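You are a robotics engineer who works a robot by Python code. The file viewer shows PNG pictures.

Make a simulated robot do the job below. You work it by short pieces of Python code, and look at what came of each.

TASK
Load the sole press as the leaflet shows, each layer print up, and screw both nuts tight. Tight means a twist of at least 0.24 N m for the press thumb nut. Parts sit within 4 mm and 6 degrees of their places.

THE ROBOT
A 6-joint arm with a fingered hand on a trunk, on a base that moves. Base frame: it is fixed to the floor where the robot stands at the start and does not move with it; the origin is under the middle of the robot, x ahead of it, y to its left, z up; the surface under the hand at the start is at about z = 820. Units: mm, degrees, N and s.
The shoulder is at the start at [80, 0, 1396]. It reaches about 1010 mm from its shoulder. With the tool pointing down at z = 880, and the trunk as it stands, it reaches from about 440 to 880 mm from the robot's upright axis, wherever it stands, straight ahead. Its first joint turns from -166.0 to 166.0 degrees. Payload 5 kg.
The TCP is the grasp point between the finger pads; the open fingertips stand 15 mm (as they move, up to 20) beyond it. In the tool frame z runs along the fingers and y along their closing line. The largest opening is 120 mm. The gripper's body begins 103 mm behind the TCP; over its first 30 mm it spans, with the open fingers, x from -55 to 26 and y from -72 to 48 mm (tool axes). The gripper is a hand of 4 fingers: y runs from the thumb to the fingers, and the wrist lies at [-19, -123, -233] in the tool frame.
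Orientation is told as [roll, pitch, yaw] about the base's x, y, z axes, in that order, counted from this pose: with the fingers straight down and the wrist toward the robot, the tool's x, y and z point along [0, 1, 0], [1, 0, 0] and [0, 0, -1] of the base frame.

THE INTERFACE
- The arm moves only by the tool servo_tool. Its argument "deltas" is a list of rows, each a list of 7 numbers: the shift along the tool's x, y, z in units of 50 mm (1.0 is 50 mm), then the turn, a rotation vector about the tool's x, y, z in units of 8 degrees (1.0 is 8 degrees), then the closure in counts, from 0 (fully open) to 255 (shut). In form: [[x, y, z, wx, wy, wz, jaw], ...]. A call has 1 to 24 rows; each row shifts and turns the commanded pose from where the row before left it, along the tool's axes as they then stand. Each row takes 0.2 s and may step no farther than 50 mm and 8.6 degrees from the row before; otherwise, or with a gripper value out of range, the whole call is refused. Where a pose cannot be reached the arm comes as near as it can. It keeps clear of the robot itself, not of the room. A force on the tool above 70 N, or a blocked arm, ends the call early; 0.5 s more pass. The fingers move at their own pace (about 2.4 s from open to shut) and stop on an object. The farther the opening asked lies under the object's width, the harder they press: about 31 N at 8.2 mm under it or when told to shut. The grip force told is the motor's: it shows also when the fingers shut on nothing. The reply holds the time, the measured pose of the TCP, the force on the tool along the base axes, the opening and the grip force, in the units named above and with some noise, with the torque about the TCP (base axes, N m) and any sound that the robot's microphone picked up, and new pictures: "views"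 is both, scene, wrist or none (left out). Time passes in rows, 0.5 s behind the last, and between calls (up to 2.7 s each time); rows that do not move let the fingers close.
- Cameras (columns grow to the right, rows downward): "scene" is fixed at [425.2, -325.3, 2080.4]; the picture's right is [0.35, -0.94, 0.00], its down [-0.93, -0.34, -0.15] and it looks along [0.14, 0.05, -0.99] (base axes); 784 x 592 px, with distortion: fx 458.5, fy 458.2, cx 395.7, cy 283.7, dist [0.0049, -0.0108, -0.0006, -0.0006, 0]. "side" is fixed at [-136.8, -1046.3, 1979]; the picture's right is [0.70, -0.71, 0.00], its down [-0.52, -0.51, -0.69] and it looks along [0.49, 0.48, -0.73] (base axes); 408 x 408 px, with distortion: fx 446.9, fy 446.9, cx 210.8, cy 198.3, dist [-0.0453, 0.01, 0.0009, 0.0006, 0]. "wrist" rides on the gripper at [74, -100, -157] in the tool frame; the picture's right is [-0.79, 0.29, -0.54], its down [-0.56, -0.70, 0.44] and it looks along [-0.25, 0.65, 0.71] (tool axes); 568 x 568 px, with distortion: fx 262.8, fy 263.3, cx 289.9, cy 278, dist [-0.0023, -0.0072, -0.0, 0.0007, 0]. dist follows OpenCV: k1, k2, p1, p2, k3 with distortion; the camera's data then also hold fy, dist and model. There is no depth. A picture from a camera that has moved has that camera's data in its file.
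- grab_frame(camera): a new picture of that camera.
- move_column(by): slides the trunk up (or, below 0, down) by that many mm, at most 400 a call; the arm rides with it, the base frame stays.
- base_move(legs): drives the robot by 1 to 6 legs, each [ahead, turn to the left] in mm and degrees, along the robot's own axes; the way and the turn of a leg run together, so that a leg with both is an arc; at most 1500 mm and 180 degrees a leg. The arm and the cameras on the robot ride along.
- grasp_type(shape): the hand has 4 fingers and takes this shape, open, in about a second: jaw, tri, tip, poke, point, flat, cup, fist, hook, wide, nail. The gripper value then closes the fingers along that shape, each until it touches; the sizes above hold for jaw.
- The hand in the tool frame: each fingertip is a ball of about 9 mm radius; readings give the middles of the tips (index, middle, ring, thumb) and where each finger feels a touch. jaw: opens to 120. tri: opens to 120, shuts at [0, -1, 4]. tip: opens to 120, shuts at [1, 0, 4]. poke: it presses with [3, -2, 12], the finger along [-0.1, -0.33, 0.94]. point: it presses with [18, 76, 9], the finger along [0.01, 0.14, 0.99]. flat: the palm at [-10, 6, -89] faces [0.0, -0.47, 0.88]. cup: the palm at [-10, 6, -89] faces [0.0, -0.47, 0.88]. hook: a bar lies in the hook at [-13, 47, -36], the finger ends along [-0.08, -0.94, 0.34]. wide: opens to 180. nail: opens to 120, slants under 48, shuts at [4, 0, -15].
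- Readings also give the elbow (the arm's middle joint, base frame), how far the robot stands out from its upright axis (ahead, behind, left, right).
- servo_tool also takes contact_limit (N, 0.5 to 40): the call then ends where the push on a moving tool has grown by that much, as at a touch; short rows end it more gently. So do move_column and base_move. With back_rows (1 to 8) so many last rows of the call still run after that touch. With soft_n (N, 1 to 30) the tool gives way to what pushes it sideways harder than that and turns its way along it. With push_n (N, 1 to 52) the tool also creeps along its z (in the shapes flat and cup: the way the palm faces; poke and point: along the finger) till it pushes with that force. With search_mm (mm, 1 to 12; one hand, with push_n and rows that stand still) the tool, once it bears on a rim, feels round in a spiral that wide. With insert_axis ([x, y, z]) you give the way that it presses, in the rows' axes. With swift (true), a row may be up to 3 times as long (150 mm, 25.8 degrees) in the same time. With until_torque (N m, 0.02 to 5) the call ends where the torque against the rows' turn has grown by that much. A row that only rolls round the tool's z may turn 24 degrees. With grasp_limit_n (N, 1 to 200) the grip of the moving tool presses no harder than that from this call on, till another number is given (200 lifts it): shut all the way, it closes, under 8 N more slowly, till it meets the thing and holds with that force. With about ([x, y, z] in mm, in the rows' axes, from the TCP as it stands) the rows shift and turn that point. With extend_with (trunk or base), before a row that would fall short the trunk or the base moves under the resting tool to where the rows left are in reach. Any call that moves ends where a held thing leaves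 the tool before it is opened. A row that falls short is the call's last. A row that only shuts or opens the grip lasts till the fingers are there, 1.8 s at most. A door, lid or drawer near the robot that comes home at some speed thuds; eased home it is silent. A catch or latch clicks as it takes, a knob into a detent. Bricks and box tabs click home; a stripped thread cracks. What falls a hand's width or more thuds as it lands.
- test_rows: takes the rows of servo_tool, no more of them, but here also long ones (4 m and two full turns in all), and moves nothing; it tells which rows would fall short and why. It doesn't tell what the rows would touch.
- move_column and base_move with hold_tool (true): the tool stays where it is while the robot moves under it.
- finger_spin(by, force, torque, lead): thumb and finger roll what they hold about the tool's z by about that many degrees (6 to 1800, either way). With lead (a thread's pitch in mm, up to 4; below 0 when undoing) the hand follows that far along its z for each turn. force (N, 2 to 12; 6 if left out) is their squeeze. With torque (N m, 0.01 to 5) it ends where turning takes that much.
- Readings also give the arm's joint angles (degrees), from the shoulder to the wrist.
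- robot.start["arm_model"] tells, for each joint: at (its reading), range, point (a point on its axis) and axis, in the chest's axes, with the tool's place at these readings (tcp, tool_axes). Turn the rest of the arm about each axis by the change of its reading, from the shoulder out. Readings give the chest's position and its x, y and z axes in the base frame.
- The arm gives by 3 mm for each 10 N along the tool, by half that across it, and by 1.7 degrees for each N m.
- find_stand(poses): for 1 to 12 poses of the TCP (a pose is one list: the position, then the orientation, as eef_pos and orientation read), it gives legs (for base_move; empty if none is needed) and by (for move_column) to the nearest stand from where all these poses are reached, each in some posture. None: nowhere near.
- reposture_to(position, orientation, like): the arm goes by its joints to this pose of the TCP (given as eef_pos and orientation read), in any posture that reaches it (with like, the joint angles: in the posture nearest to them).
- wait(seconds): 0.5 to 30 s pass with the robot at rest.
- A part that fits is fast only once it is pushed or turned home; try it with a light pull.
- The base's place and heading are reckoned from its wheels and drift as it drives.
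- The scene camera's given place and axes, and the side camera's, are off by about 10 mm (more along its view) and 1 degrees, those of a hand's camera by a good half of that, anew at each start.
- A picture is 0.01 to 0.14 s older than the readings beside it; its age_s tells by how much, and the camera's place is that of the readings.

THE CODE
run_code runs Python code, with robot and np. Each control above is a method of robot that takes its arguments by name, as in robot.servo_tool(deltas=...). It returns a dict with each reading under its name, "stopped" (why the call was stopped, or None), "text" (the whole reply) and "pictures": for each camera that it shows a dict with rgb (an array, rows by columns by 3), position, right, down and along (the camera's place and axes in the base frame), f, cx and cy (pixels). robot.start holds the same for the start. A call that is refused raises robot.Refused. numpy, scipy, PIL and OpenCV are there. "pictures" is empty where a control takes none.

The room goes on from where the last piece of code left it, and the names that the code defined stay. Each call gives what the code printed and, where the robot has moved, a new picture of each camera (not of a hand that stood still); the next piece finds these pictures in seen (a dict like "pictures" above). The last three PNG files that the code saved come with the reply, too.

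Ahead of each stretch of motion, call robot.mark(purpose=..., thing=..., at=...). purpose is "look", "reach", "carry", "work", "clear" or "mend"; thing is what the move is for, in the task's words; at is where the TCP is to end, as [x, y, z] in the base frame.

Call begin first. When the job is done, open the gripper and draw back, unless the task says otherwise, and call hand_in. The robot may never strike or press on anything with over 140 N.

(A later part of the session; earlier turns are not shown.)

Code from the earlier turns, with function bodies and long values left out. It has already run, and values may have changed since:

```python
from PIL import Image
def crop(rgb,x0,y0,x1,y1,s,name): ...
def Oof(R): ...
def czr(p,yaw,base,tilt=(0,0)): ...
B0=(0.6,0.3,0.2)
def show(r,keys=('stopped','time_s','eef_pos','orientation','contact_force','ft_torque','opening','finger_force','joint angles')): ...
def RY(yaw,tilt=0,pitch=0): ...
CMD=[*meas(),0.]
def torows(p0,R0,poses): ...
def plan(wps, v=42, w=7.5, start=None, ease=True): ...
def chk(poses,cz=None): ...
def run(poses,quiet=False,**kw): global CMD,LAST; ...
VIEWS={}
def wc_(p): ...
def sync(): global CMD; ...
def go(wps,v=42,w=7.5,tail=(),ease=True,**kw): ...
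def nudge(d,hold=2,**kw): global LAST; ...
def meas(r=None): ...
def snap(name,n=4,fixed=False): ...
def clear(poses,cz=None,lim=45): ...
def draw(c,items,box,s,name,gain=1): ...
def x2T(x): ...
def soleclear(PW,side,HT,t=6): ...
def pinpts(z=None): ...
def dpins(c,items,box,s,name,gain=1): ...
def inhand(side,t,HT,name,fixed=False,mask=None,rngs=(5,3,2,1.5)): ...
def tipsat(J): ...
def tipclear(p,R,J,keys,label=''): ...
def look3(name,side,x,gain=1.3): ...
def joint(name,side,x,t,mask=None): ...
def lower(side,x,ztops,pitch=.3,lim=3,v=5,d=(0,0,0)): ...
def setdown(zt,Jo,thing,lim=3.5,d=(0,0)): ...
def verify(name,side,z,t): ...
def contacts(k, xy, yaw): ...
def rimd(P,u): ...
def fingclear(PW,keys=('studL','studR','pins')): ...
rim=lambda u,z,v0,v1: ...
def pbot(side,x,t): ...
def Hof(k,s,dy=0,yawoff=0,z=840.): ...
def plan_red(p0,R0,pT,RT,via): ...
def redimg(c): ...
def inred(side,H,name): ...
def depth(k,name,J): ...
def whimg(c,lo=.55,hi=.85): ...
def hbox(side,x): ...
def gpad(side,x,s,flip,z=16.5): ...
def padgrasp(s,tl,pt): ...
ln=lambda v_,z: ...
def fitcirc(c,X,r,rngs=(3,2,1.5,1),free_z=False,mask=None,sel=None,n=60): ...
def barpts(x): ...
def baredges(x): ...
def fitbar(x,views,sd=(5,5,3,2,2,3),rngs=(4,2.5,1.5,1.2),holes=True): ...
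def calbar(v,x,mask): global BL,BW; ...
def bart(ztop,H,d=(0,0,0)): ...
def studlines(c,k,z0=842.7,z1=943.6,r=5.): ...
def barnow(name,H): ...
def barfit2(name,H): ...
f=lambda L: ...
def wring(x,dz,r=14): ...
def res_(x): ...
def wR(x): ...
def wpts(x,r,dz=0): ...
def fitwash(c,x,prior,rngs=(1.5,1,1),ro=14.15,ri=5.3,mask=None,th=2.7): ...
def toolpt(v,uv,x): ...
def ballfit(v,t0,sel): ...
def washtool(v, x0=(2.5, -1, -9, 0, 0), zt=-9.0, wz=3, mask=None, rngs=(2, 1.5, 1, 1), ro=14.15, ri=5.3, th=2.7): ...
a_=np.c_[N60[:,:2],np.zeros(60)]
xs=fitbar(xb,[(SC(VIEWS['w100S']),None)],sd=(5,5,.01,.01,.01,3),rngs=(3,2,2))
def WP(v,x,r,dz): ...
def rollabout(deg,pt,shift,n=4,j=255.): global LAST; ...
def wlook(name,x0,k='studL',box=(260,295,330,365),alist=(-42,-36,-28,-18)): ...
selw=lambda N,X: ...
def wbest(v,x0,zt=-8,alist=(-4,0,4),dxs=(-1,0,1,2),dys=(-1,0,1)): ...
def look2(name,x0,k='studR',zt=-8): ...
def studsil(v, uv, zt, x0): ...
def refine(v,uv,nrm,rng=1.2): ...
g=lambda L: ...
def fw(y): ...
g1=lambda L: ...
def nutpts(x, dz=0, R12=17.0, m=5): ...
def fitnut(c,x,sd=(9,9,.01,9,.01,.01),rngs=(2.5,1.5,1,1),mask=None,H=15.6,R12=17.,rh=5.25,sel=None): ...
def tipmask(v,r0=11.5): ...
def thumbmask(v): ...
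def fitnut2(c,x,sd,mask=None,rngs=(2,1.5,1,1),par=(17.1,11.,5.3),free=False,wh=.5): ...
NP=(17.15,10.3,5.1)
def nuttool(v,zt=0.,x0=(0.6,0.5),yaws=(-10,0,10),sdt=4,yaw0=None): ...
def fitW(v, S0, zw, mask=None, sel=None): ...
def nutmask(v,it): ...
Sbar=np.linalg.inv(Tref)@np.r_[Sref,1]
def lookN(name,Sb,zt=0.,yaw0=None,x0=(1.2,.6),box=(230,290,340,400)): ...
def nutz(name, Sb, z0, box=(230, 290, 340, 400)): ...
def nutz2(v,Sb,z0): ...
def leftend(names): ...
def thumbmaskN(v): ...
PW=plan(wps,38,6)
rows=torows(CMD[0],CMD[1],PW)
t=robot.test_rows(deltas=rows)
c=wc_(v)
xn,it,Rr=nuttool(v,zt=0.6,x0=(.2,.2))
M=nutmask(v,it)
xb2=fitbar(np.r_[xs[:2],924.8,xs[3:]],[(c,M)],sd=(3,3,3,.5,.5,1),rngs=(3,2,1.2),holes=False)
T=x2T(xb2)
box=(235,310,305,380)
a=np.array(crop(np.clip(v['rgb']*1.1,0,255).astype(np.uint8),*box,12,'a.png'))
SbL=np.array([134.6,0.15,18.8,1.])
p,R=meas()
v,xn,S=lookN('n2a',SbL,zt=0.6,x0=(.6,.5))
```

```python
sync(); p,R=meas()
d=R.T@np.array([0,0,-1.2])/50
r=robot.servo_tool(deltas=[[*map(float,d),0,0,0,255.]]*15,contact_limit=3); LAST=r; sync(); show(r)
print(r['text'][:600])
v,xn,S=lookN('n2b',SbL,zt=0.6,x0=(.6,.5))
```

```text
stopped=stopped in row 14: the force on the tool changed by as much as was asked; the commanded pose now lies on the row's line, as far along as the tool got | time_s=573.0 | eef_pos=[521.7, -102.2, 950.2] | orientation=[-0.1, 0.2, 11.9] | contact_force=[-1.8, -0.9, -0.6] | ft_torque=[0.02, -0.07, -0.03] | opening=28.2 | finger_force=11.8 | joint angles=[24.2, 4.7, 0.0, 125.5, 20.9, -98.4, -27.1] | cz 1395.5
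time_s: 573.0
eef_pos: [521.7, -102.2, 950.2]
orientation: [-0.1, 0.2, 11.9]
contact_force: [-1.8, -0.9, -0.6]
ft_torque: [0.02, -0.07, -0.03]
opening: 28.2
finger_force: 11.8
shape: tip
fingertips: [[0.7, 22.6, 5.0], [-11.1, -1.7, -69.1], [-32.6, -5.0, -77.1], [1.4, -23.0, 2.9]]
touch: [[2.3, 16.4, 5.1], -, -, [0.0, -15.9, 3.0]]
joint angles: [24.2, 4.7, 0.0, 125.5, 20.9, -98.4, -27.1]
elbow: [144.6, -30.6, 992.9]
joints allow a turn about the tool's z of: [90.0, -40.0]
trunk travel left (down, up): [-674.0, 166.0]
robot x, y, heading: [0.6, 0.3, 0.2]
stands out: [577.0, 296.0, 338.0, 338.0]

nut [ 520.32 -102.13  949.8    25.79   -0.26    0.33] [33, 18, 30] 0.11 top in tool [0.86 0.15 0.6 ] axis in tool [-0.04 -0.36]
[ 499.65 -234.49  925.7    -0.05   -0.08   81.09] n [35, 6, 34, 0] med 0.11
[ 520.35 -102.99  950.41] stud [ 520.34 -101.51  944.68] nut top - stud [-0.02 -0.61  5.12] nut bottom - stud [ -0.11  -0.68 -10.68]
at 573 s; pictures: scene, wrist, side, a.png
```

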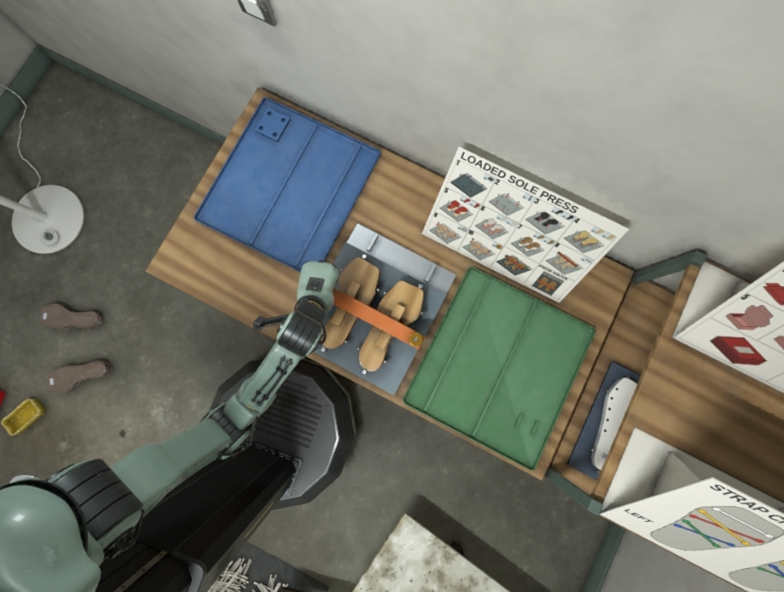

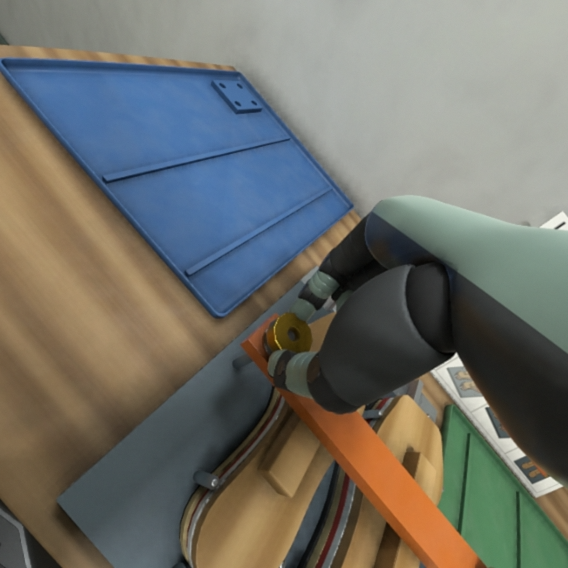

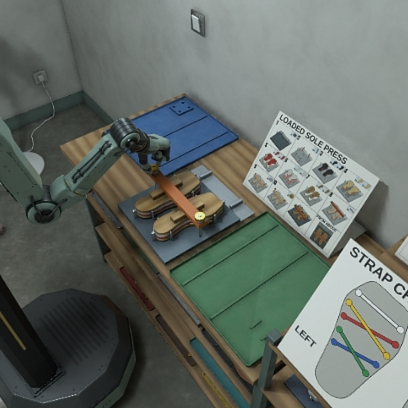

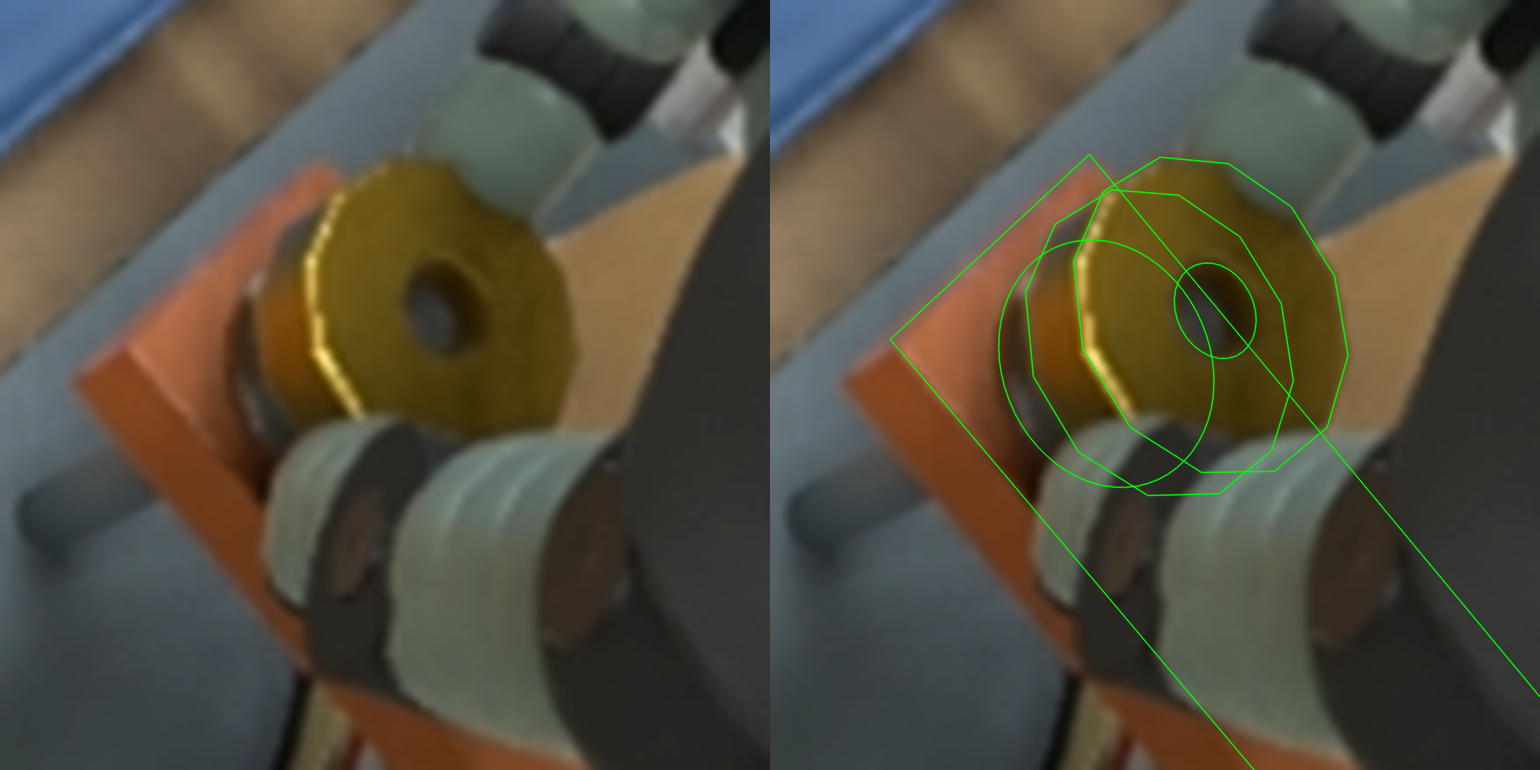

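```python
sync(); p,R=meas()
d=R.T@np.array([-0.1,0.0,-0.6])/50
r=robot.servo_tool(deltas=[[*map(float,d),0,0,0,255.]]*5+[[0,0,0,0,0,0,255.]]*2,contact_limit=3); LAST=r; sync(); show(r)
print(r.get('mean force'),r['fingertips'],r['touch'])
v=snap('n2c',10); print(v['eef'],nutz2(v,SbL,4))
crop(np.clip(v['rgb']*1.3,0,255).astype(np.uint8),230,290,340,400,7,'a.png')
```

```text
stopped=stopped in row 4: the force on the tool changed by as much as was asked; the commanded pose now lies on the row's line, as far along as the tool got | time_s=574.3 | eef_pos=[521.3, -101.7, 950.2] | orientation=[0.0, -0.2, 11.9] | contact_force=[0.5, -3.3, -0.8] | ft_torque=[-0.03, -0.05, -0.04] | opening=27.5 | finger_force=12.3 | joint angles=[24.1, 4.5, 0.0, 125.7, 20.9, -98.1, -27.0] | cz 1395.5
None [[0.7, 22.6, 5.0], [-11.1, -1.7, -69.1], [-32.6, -5.0, -77.1], [0.0, -23.2, 2.5]] [[1.7, 15.4, 4.7], None, None, [0.1, -15.9, 3.1]]
[ 521.71 -101.05  949.72] (np.float64(5.41), array([-0.22, -0.47]), np.float64(28.6), array([ 501.53, -233.16,  925.1 ,   -0.04,   -0.06,   81.2 ]), array([ 521.74, -100.61,  949.46]))
at 574 s; pictures: scene, wrist, side, a.png
```

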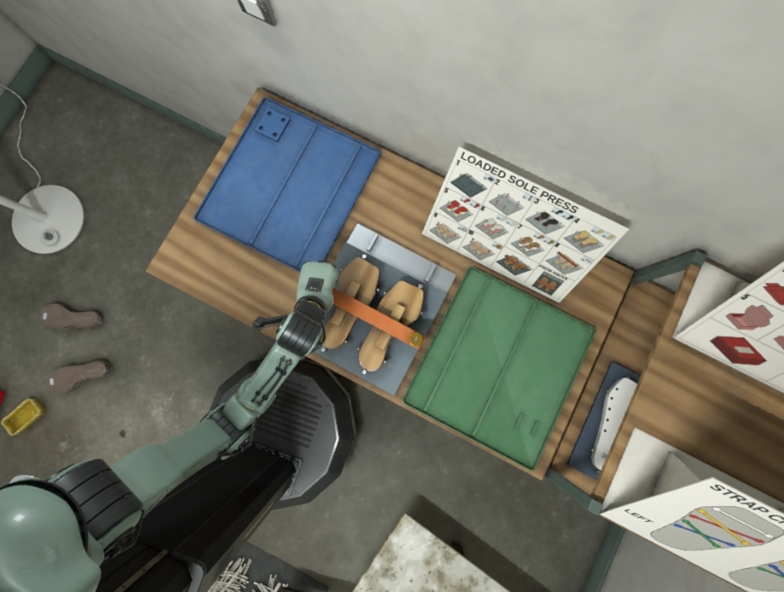

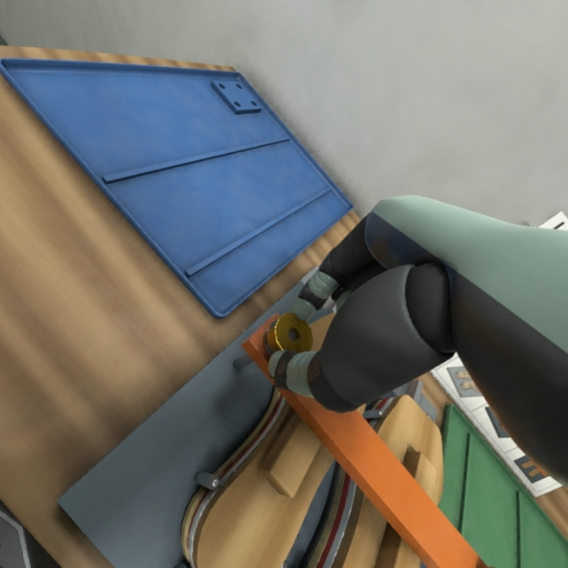

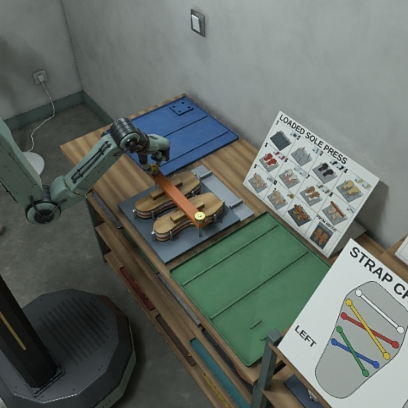

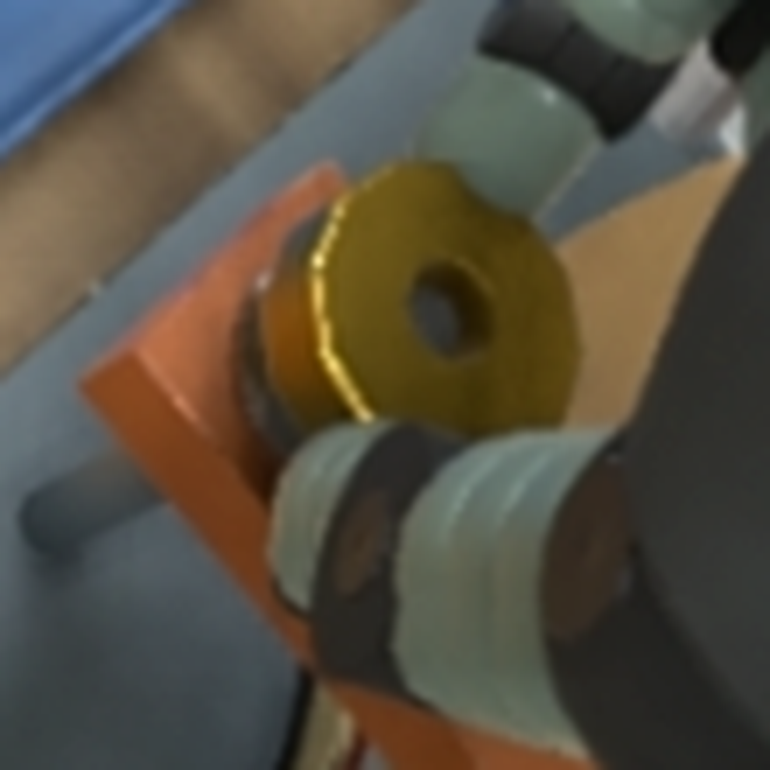

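```python
sync(); p,R=meas()
d0=R.T@np.array([0,-0.5,-0.6])/50; d=R.T@np.array([0,0.0,-0.6])/50
r=robot.servo_tool(deltas=[[*map(float,d0),0,0,0,255.]]+[[*map(float,d),0,0,0,255.]]*3+[[0,0,0,0,0,0,255.]]*3,contact_limit=6); LAST=r; sync(); show(r)
print(r.get('mean force'),r['fingertips'],r['touch'])
v=snap('n2e',10); print(v['eef'],nutz2(v,SbL,4))
crop(np.clip(v['rgb']*1.3,0,255).astype(np.uint8),230,290,340,400,7,'a.png')
```

```text
stopped=None | time_s=575.9 | eef_pos=[521.4, -101.9, 949.8] | orientation=[0.0, -0.2, 12.0] | contact_force=[0.8, -0.9, 5.0] | ft_torque=[0.02, -0.04, -0.05] | opening=27.5 | finger_force=12.0 | joint angles=[24.2, 4.6, 0.0, 125.5, 20.9, -98.0, -27.2] | cz 1395.5
[0.01, -0.79, 4.49] [[0.7, 22.6, 5.0], [-11.1, -1.7, -69.1], [-32.6, -5.0, -77.1], [1.1, -23.4, 3.4]] [[2.2, 16.3, 5.7], None, None, [0.4, -16.0, 3.0]]
[ 521.79 -101.36  949.31] (np.float64(5.69), array([-0.23, -0.48]), np.float64(26.1), array([ 501.48, -233.12,  925.22,   -0.05,   -0.09,   81.24]), array([ 521.58, -100.58,  949.94]))
at 576 s; pictures: scene, wrist, side, a.png
```

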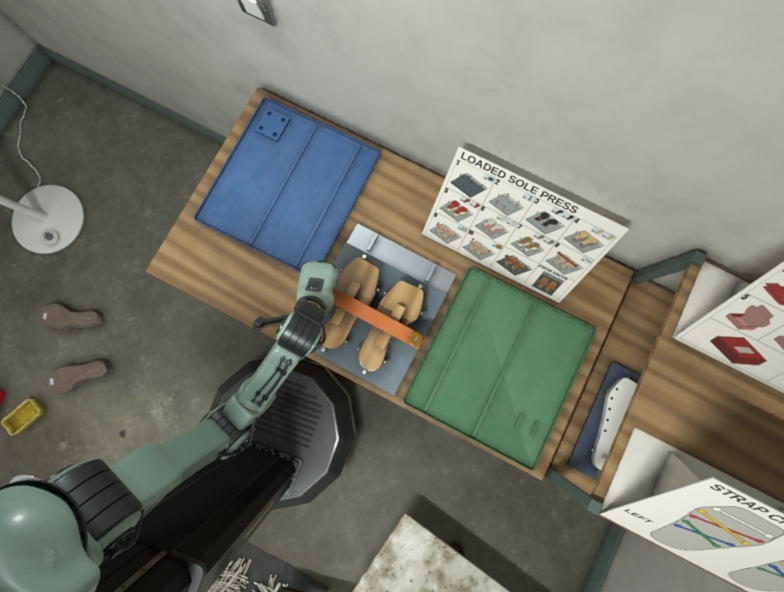

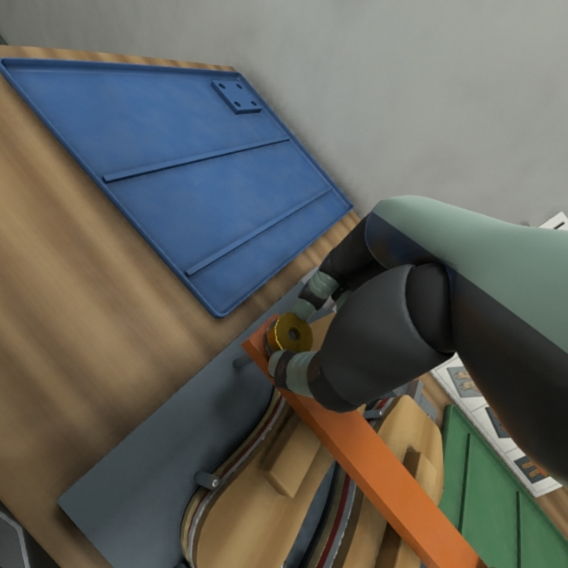

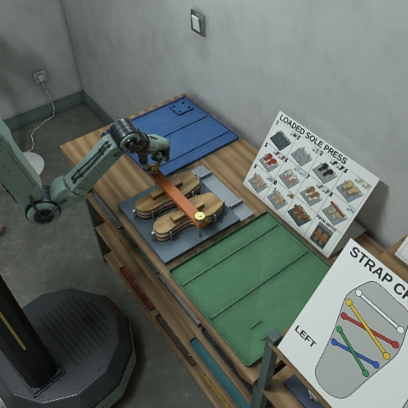

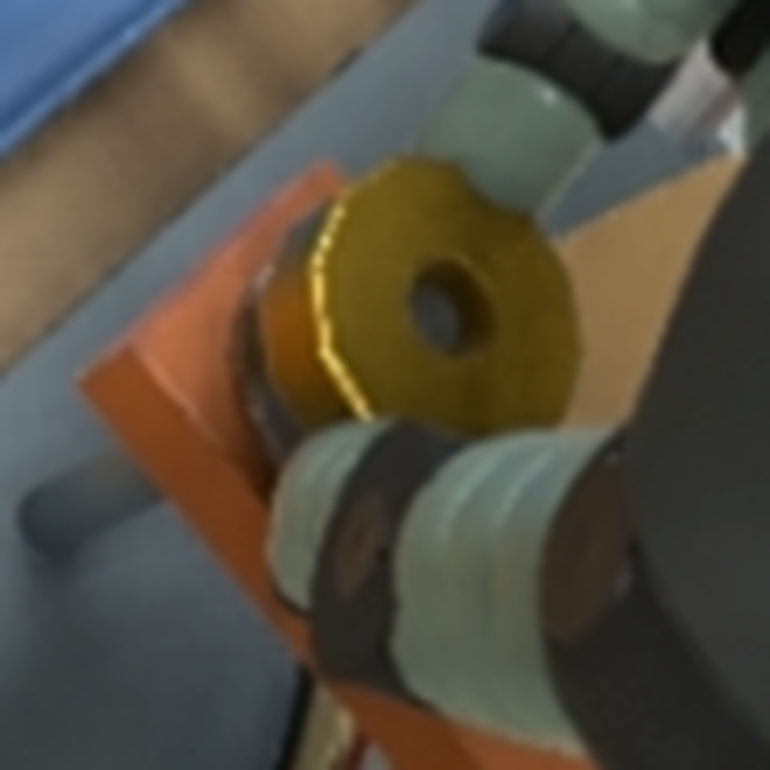

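```python
robot.mark(purpose='work',thing='press thumb nut',at=[521.4,-101.9,944])
r=robot.finger_spin(by=720,force=7,torque=0.1,lead=2); LAST=r; print(r['text']); sync()
v=snap('n2f',10); print(v['eef'],nutz2(v,SbL,2))
crop(np.clip(v['rgb']*1.3,0,255).astype(np.uint8),230,290,340,400,7,'a.png')
```

```text
time_s: 611.9
eef_pos: [521.6, -102.7, 943.4]
orientation: [0.0, -0.1, 12.0]
contact_force: [-0.1, 0.6, -0.2]
ft_torque: [0.0, -0.01, 0.0]
opening: 35.8
finger_force: 0.1
shape: tip
fingertips: [[7.3, 26.4, 5.0], [-10.9, -2.6, -60.0], [-33.1, -6.7, -69.7], [-5.7, -26.3, 3.9]]
joint angles: [24.2, 4.2, 0.0, 124.9, 20.9, -97.2, -27.6]
elbow: [143.0, -29.1, 993.3]
trunk travel left (down, up): [-674.0, 166.0]
robot x, y, heading: [0.6, 0.3, 0.2]
stands out: [578.0, 296.0, 338.0, 338.0]
chest position: [0.1, -0.4, 1395.5]
chest axes: [[1.0, -0.0001, 0.0], [0.0001, 1.0, 0.0], [0.0, 0.0, 1.0]]
fingers rolled: 719.0
strokes: 18
[ 520.48 -101.95  943.68] (np.float64(2.21), array([-0.21, -0.44]), np.float64(15.5), array([ 500.33, -233.74,  924.95,   -0.07,   -0.1 ,   81.19]), array([ 520.55, -101.17,  946.2 ]))
at 612 s; pictures: scene, wrist, side, a.png
```

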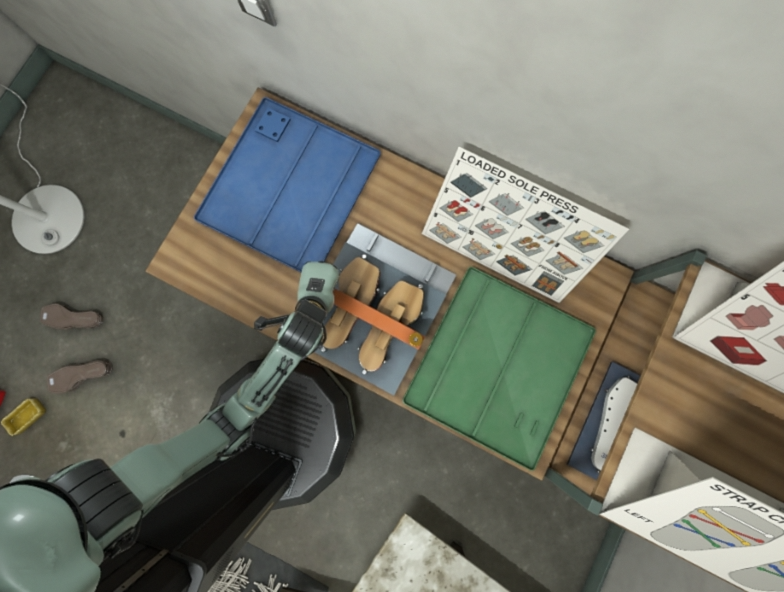

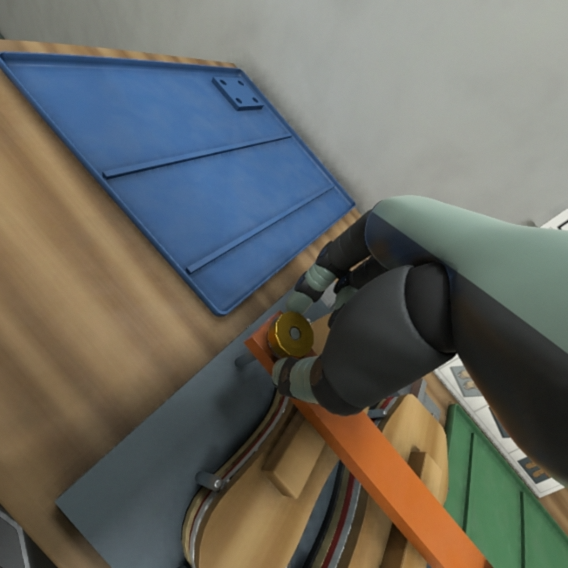

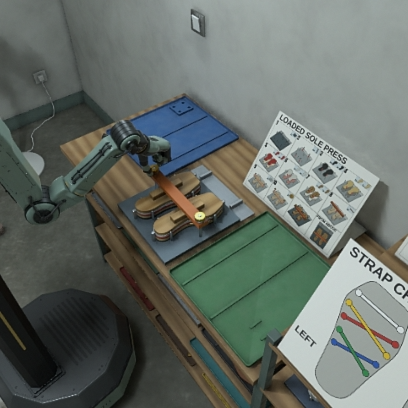

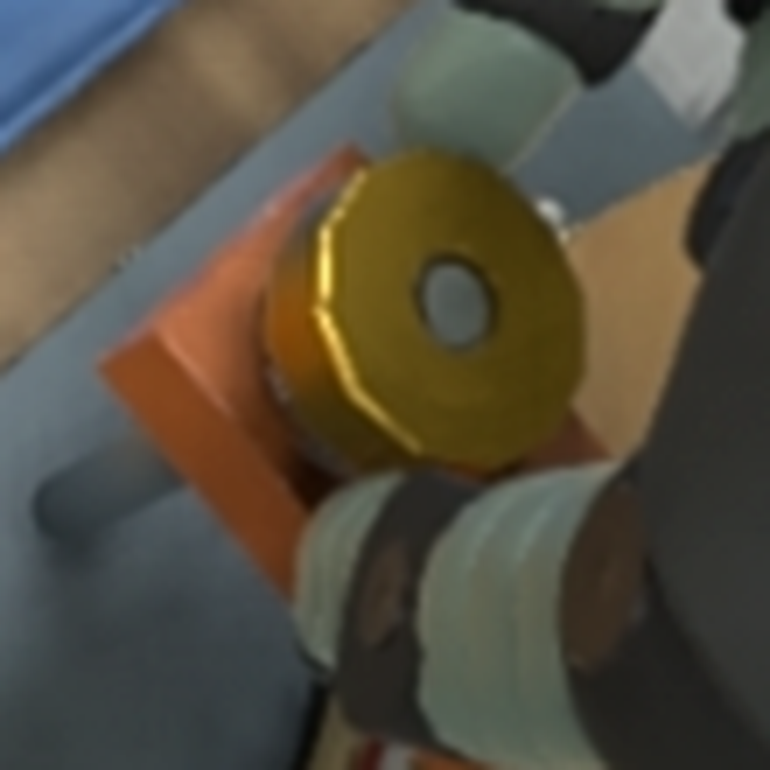

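```python
r=robot.finger_spin(by=540,force=12,torque=0.32,lead=0.3); LAST=r; print(r['text']); sync()
v=snap('n2h',10); print(v['eef'],nutz2(v,SbL,0))
crop(np.clip(v['rgb']*1.3,0,255).astype(np.uint8),230,290,340,400,7,'a.png')
```

```text
time_s: 652.0
eef_pos: [521.6, -103.6, 941.6]
orientation: [0.5, -0.1, -61.6]
contact_force: [-0.2, 0.8, -0.8]
mean force: [0.3, -0.36, 0.32]
ft_torque: [0.03, 0.0, -0.01]
opening: 41.0
finger_force: 0.0
shape: tip
fingertips: [[-0.2, 29.6, 5.3], [-10.8, -5.3, -55.8], [-32.8, -8.3, -65.1], [-0.2, -29.4, 2.6]]
joint angles: [0.8, 5.0, 0.0, 123.4, -32.9, -105.2, 45.6]
elbow: [154.0, -2.2, 994.1]
trunk travel left (down, up): [-674.0, 166.0]
robot x, y, heading: [0.6, 0.3, 0.2]
stands out: [568.0, 296.0, 338.0, 338.0]
chest position: [0.1, -0.4, 1395.5]
chest axes: [[1.0, 0.0, 0.0], [0.0, 1.0, 0.0], [0.0, 0.0, 1.0]]
fingers rolled: 403.0
strokes: 11
stopped: the twist at the wrist rose to the torque asked for
[ 521.21 -102.86  942.23] (np.float64(-3.38), array([-1.43,  0.24]), np.float64(29.4), array([ 500.08, -235.31,  925.28,   -0.04,   -0.09,   80.95]), array([ 519.66, -102.15,  940.91]))
at 652 s; pictures: scene, wrist, side, a.png
```

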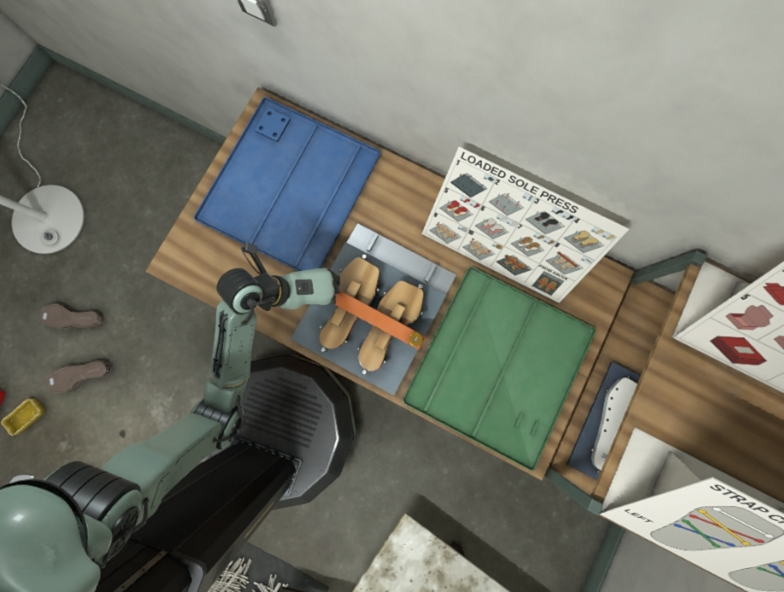

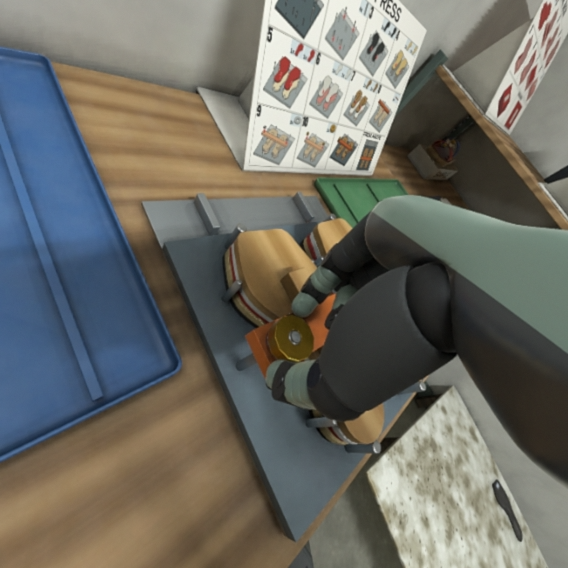

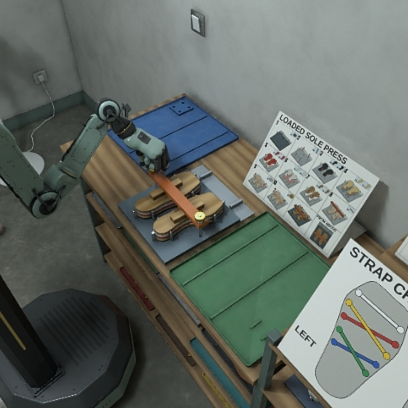

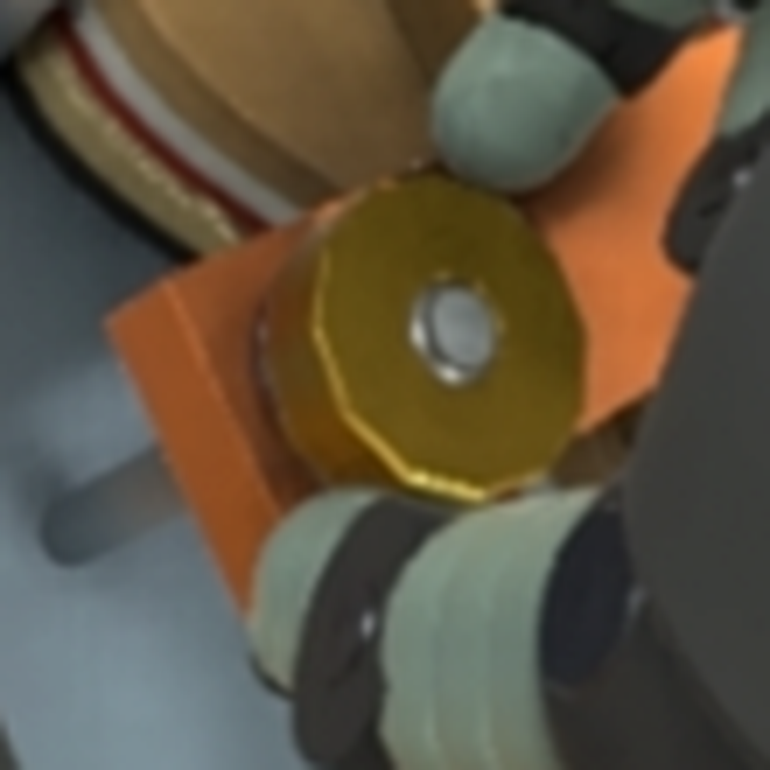

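```python
CMD[2]=160; sync(); p,R=meas(); print(p,Oof(R))
for yw in (15,0,-8,-40,-70,-85): print(yw,czr(np.array([480.2,-367.8,943]),yw,B0))
wps=[(p+[0,0,22],RY(-61),160),
     (p+[-4,-28,42],RY(-54),160),
     ([486,-335,985],RY(-9),160),
     ([480.6,-367.6,968],RY(-4),160)]
PW=plan(wps,36,6.5); chk(PW); clear(PW,lim=60)
for q in PW: print(np.round(q[0]),np.round(Oof(q[1])))
t=robot.test_rows(deltas=torows(CMD[0],CMD[1],PW)); print(t['text'][:300])
```

```text
[ 521.21 -102.86  942.23] [  0.38  -0.04 -61.7 ]
15 (1320, 1560)
0 (1280, 1560)
-8 (1280, 1560)
-40 (1260, 1560)
-70 (1280, 1560)
-85 (1300, 1560)
11 rows; q min [   1.    6.    0.  107.  -33. -108.  -38.] max [ 54.  20.   0. 131.  28. -99.  43.]
clearance {}
[ 521. -103.  962.] [  0.  -0. -61.]
[ 518. -125.  983.] [  0.   0. -55.]
[ 514. -152.  984.] [  0.   0. -49.]
[ 510. -180.  985.] [  0.   0. -43.]
[ 506. -208.  985.] [  0.   0. -36.]
[ 501. -237.  985.] [  0.   0. -30.]
[ 497. -267.  985.] [  0.   0. -24.]
[ 492. -297.  985.] [  0.   0. -17.]
[ 487. -327.  985.] [  0.   0. -11.]
[ 482. -357.  975.] [ 0.  0. -6.]
[ 481. -368.  968.] [ 0.  0. -4.]
every row is in reach
fingertips at the last pose, as now bent (base frame): [[510.0, -370.0, 963.0], [477.0, -379.0, 1024.0], [471.0, -400.0, 1033.0], [452.0, -366.0, 965.0]]
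at 652 s; pictures: scene, wrist, side
```

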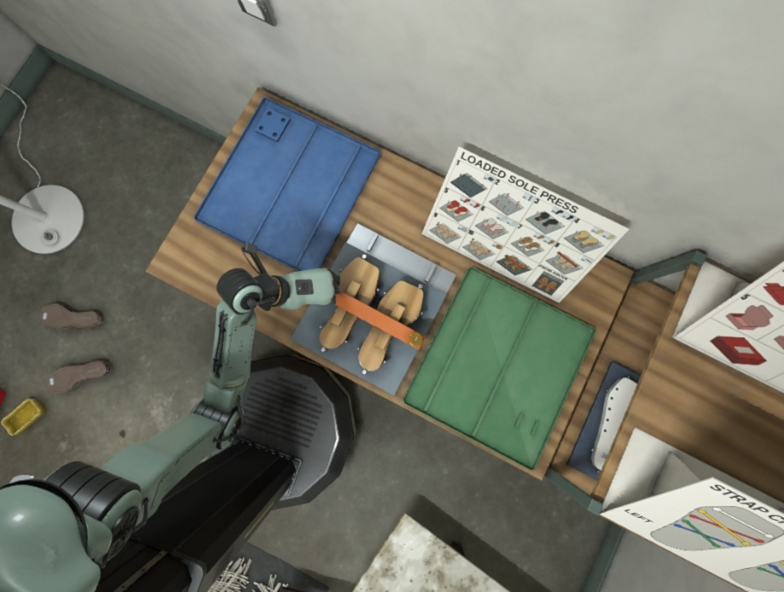

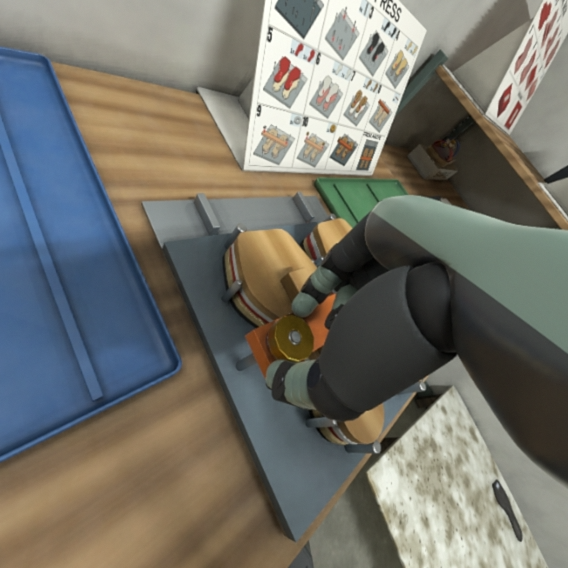

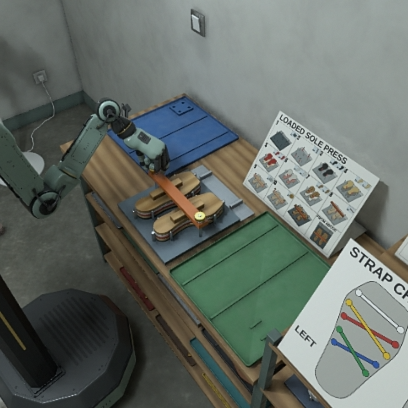

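```python
robot.mark(purpose='reach',thing='press thumb nut',at=[480.2,-367.8,942.5])
PW2=[(p+[0,0,8],RY(-61.5),160)]+PW
r=run(PW2)
v=snap('n1r',10); o=nutz2(v,Sbar,-1); print(v['eef'],o)
X=o[4]; print('nut in tool',v['R'].T@(X-v['eef']))
c=wc_(v); S=(x2T(o[3])@Sbar)[:3]
x,n_,m_,it=fitnut2(c,np.r_[X,o[2],0,0],(9,9,.01,30,.3,.3),thumbmask(v),par=NP); print(x,n_,m_)
draw(c,it+barpts(o[3])[:1],(215,290,335,410),7,'a.png',1.3)
```

```text
stopped=None | time_s=654.8 | eef_pos=[479.9, -367.2, 966.6] | orientation=[0.1, -0.2, -3.7] | contact_force=[0.1, 0.6, 0.6] | ft_torque=[-0.02, 0.0, 0.03] | opening=44.4 | finger_force=0.0 | joint angles=[53.9, 19.8, 0.0, 107.3, 28.1, -100.0, -38.3] | cz 1395.5
  err [-0.23  0.21  0.05] [ 0.05 -0.34  0.31]
[ 480.37 -367.39  968.05] (np.float64(-1.16), array([-0.31, -0.36]), np.float64(8.6), array([ 501.16, -234.26,  925.08,   -0.04,    0.1 ,   80.94]), array([ 479.6 , -368.6 ,  943.14]))
nut in tool [-1.3  -0.84 24.9 ]
[ 479.71 -368.63  943.14   13.38   -0.08   -3.52   17.15   10.3     5.1 ] [27, 19, 30] 0.13
at 655 s; pictures: scene, wrist, side, a.png
```

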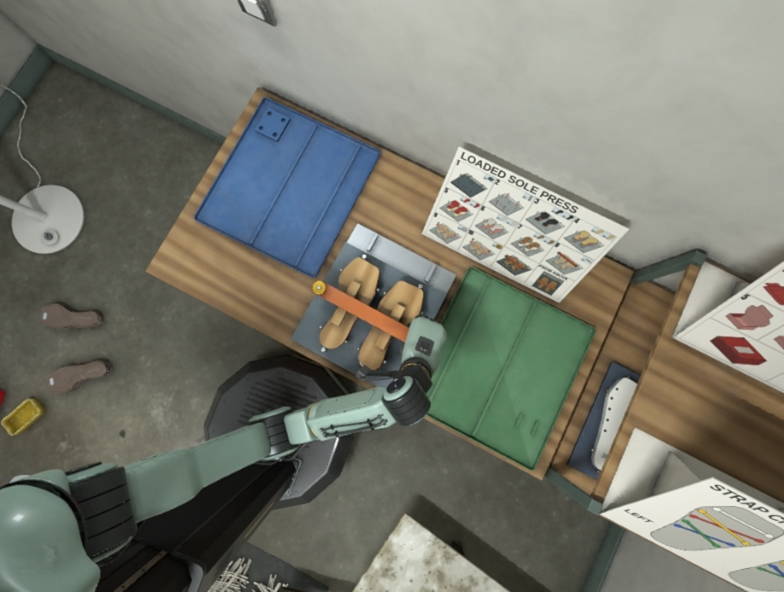

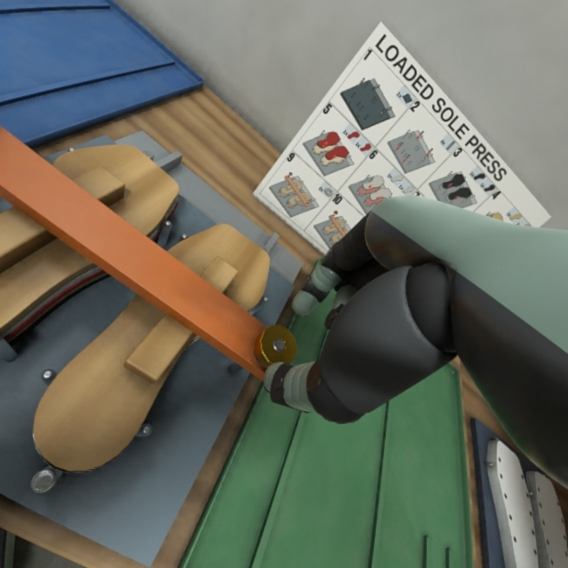

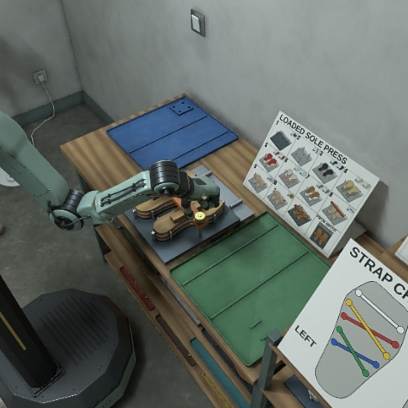

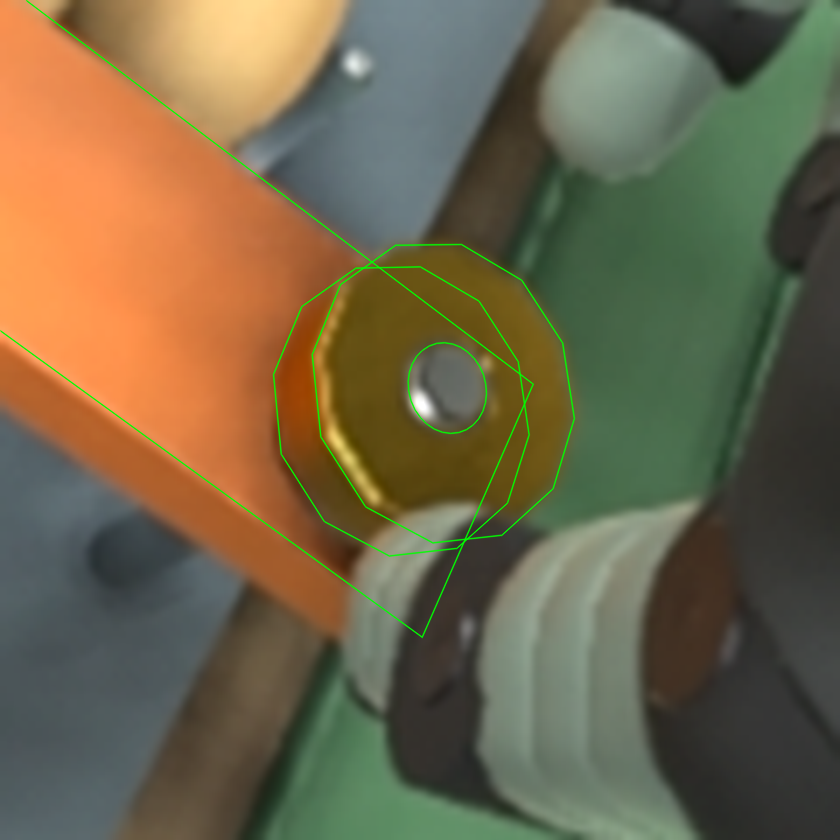

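```python
sync(); p,R=meas()
tgt=X-RY(-4)@np.array([0.5,0.4,0.0]); print(tgt)
r=go([(np.r_[tgt[:2],p[2]-9],RY(-4),160),(tgt,RY(-4),160)],v=9,tail=(160,),contact_limit=3)
v=snap('n1s',10); o=nutz2(v,Sbar,-1); print(v['eef'],o)
X=o[4]; print('nut in tool',v['R'].T@(X-v['eef']))
crop(np.clip(v['rgb']*1.3,0,255).astype(np.uint8),230,290,340,400,7,'a.png')
```

```text
[ 479.17 -369.08  943.14]
stopped=None | time_s=656.4 | eef_pos=[479.5, -370.3, 942.7] | orientation=[-0.1, 0.4, -4.3] | contact_force=[0.0, 0.1, 0.1] | ft_torque=[-0.05, -0.01, 0.01] | opening=44.4 | finger_force=0.1 | joint angles=[53.9, 18.4, 0.0, 105.0, 27.2, -96.8, -39.8] | cz 1395.5
  err [ 0.81 -1.05  0.18] [-0.07  0.32 -0.25]
[ 479.98 -370.13  943.32] (np.float64(-1.15), array([-0.01, -0.01]), np.float64(13.9), array([ 501.73, -234.34,  925.11,   -0.03,    0.11,   80.98]), array([ 480.56, -368.35,  943.19]))
nut in tool [1.81 0.45 0.13]
at 656 s; pictures: scene, wrist, side, a.png
```

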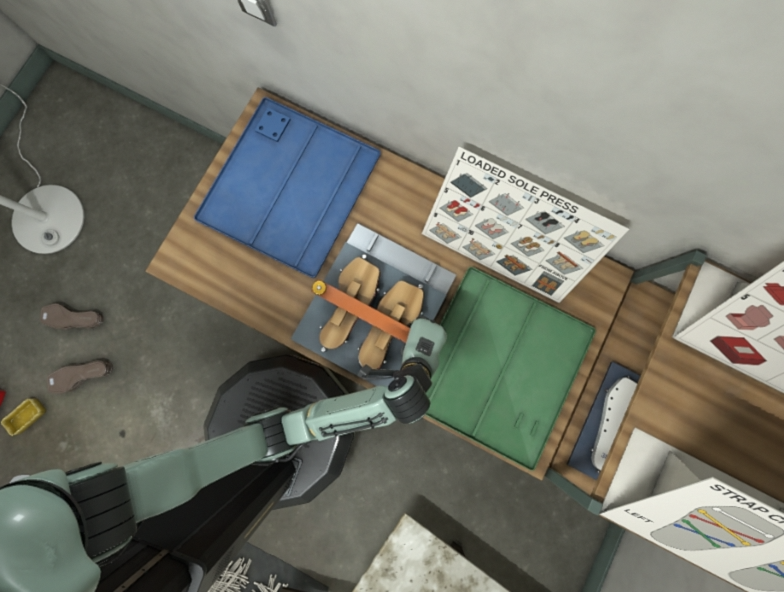

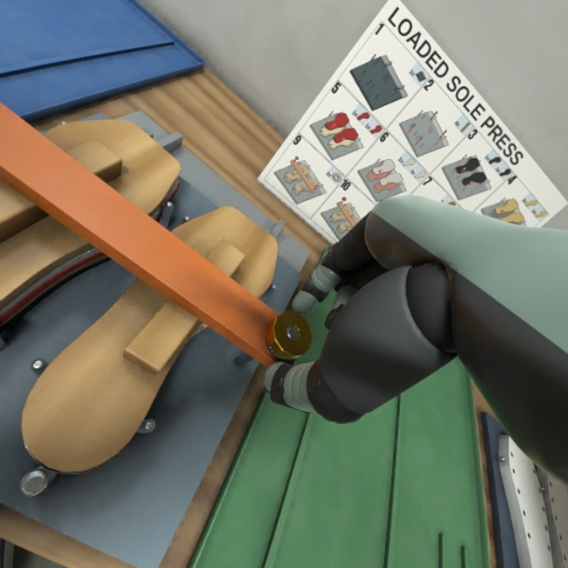

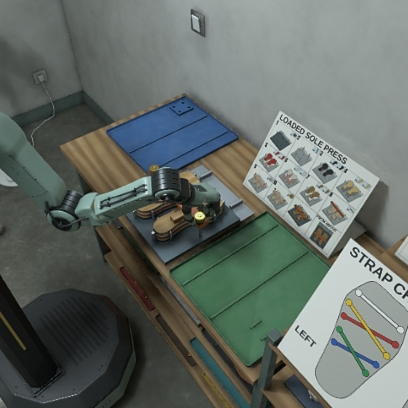

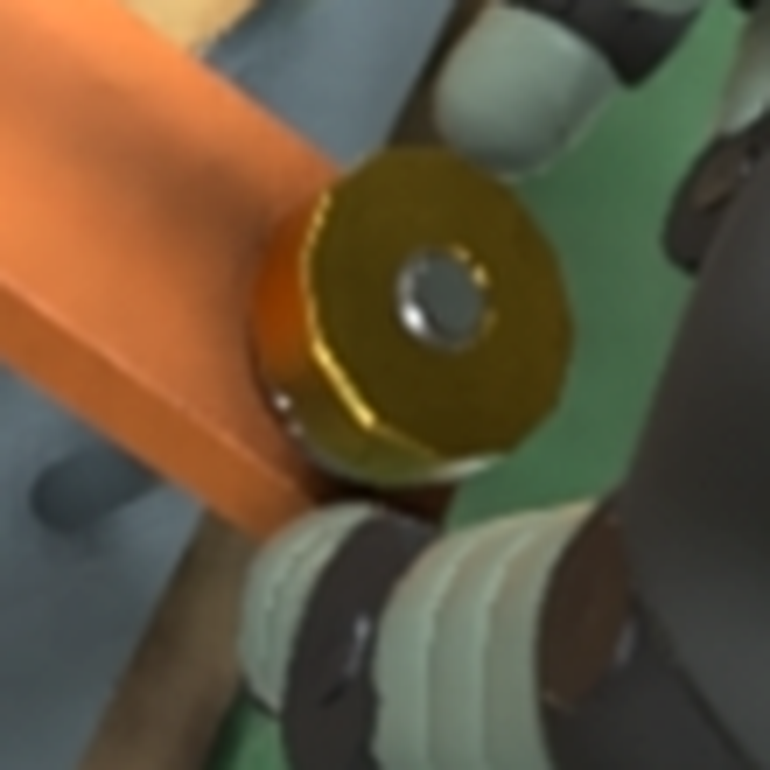

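```python
robot.mark(purpose='work',thing='press thumb nut',at=[479.9,-369,942.5])
sync(); r=nudge([0.1,1.1,-0.3],hold=0)
r=robot.finger_spin(by=540,force=12,torque=0.32,lead=0.3); LAST=r; print(r['text']); sync()
v=snap('n1t',10); print(v['eef'],nutz2(v,Sbar,-2))
crop(np.clip(v['rgb']*1.3,0,255).astype(np.uint8),230,290,340,400,7,'a.png')
```

```text
stopped=None | time_s=656.8 | eef_pos=[479.5, -369.1, 942.4] | orientation=[-0.1, 0.4, -4.3] | contact_force=[0.9, -0.7, 0.2] | ft_torque=[0.01, -0.02, 0.01] | opening=44.4 | finger_force=0.0 | joint angles=[53.8, 18.4, 0.0, 105.1, 27.1, -96.8, -39.7] | cz 1395.5
  moved [ 0.28  1.33 -0.71] mean force None
time_s: 718.0
eef_pos: [465.7, -354.0, 940.9]
orientation: [0.8, -0.9, -112.5]
contact_force: [-0.3, -0.7, -1.0]
mean force: [-0.33, 0.86, -0.24]
ft_torque: [0.0, 0.0, 0.01]
opening: 57.1
finger_force: 0.1
shape: tip
fingertips: [[-0.9, 36.4, 5.2], [-11.4, -4.3, -55.7], [-32.8, -8.3, -65.1], [0.1, -37.4, 4.4]]
joint angles: [28.9, 18.5, 0.0, 104.3, -40.8, -111.1, 64.8]
elbow: [225.1, -81.3, 1020.5]
trunk travel left (down, up): [-674.0, 166.0]
robot x, y, heading: [0.6, 0.3, 0.2]
stands out: [597.0, 296.0, 338.0, 418.0]
chest position: [0.2, -0.5, 1395.5]
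chest axes: [[1.0, 0.0, 0.0], [0.0, 1.0, 0.0001], [0.0, -0.0001, 1.0]]
fingers rolled: 291.0
strokes: 8
[ 465.99 -354.41  941.54] (np.float64(-1.74), array([-1.07,  1.25]), np.float64(3.1), array([ 499.67, -236.35,  921.62,   -0.09,   -0.09,   81.2 ]), array([ 477.93, -369.25,  938.64]))
at 718 s; pictures: scene, wrist, side, a.png
```

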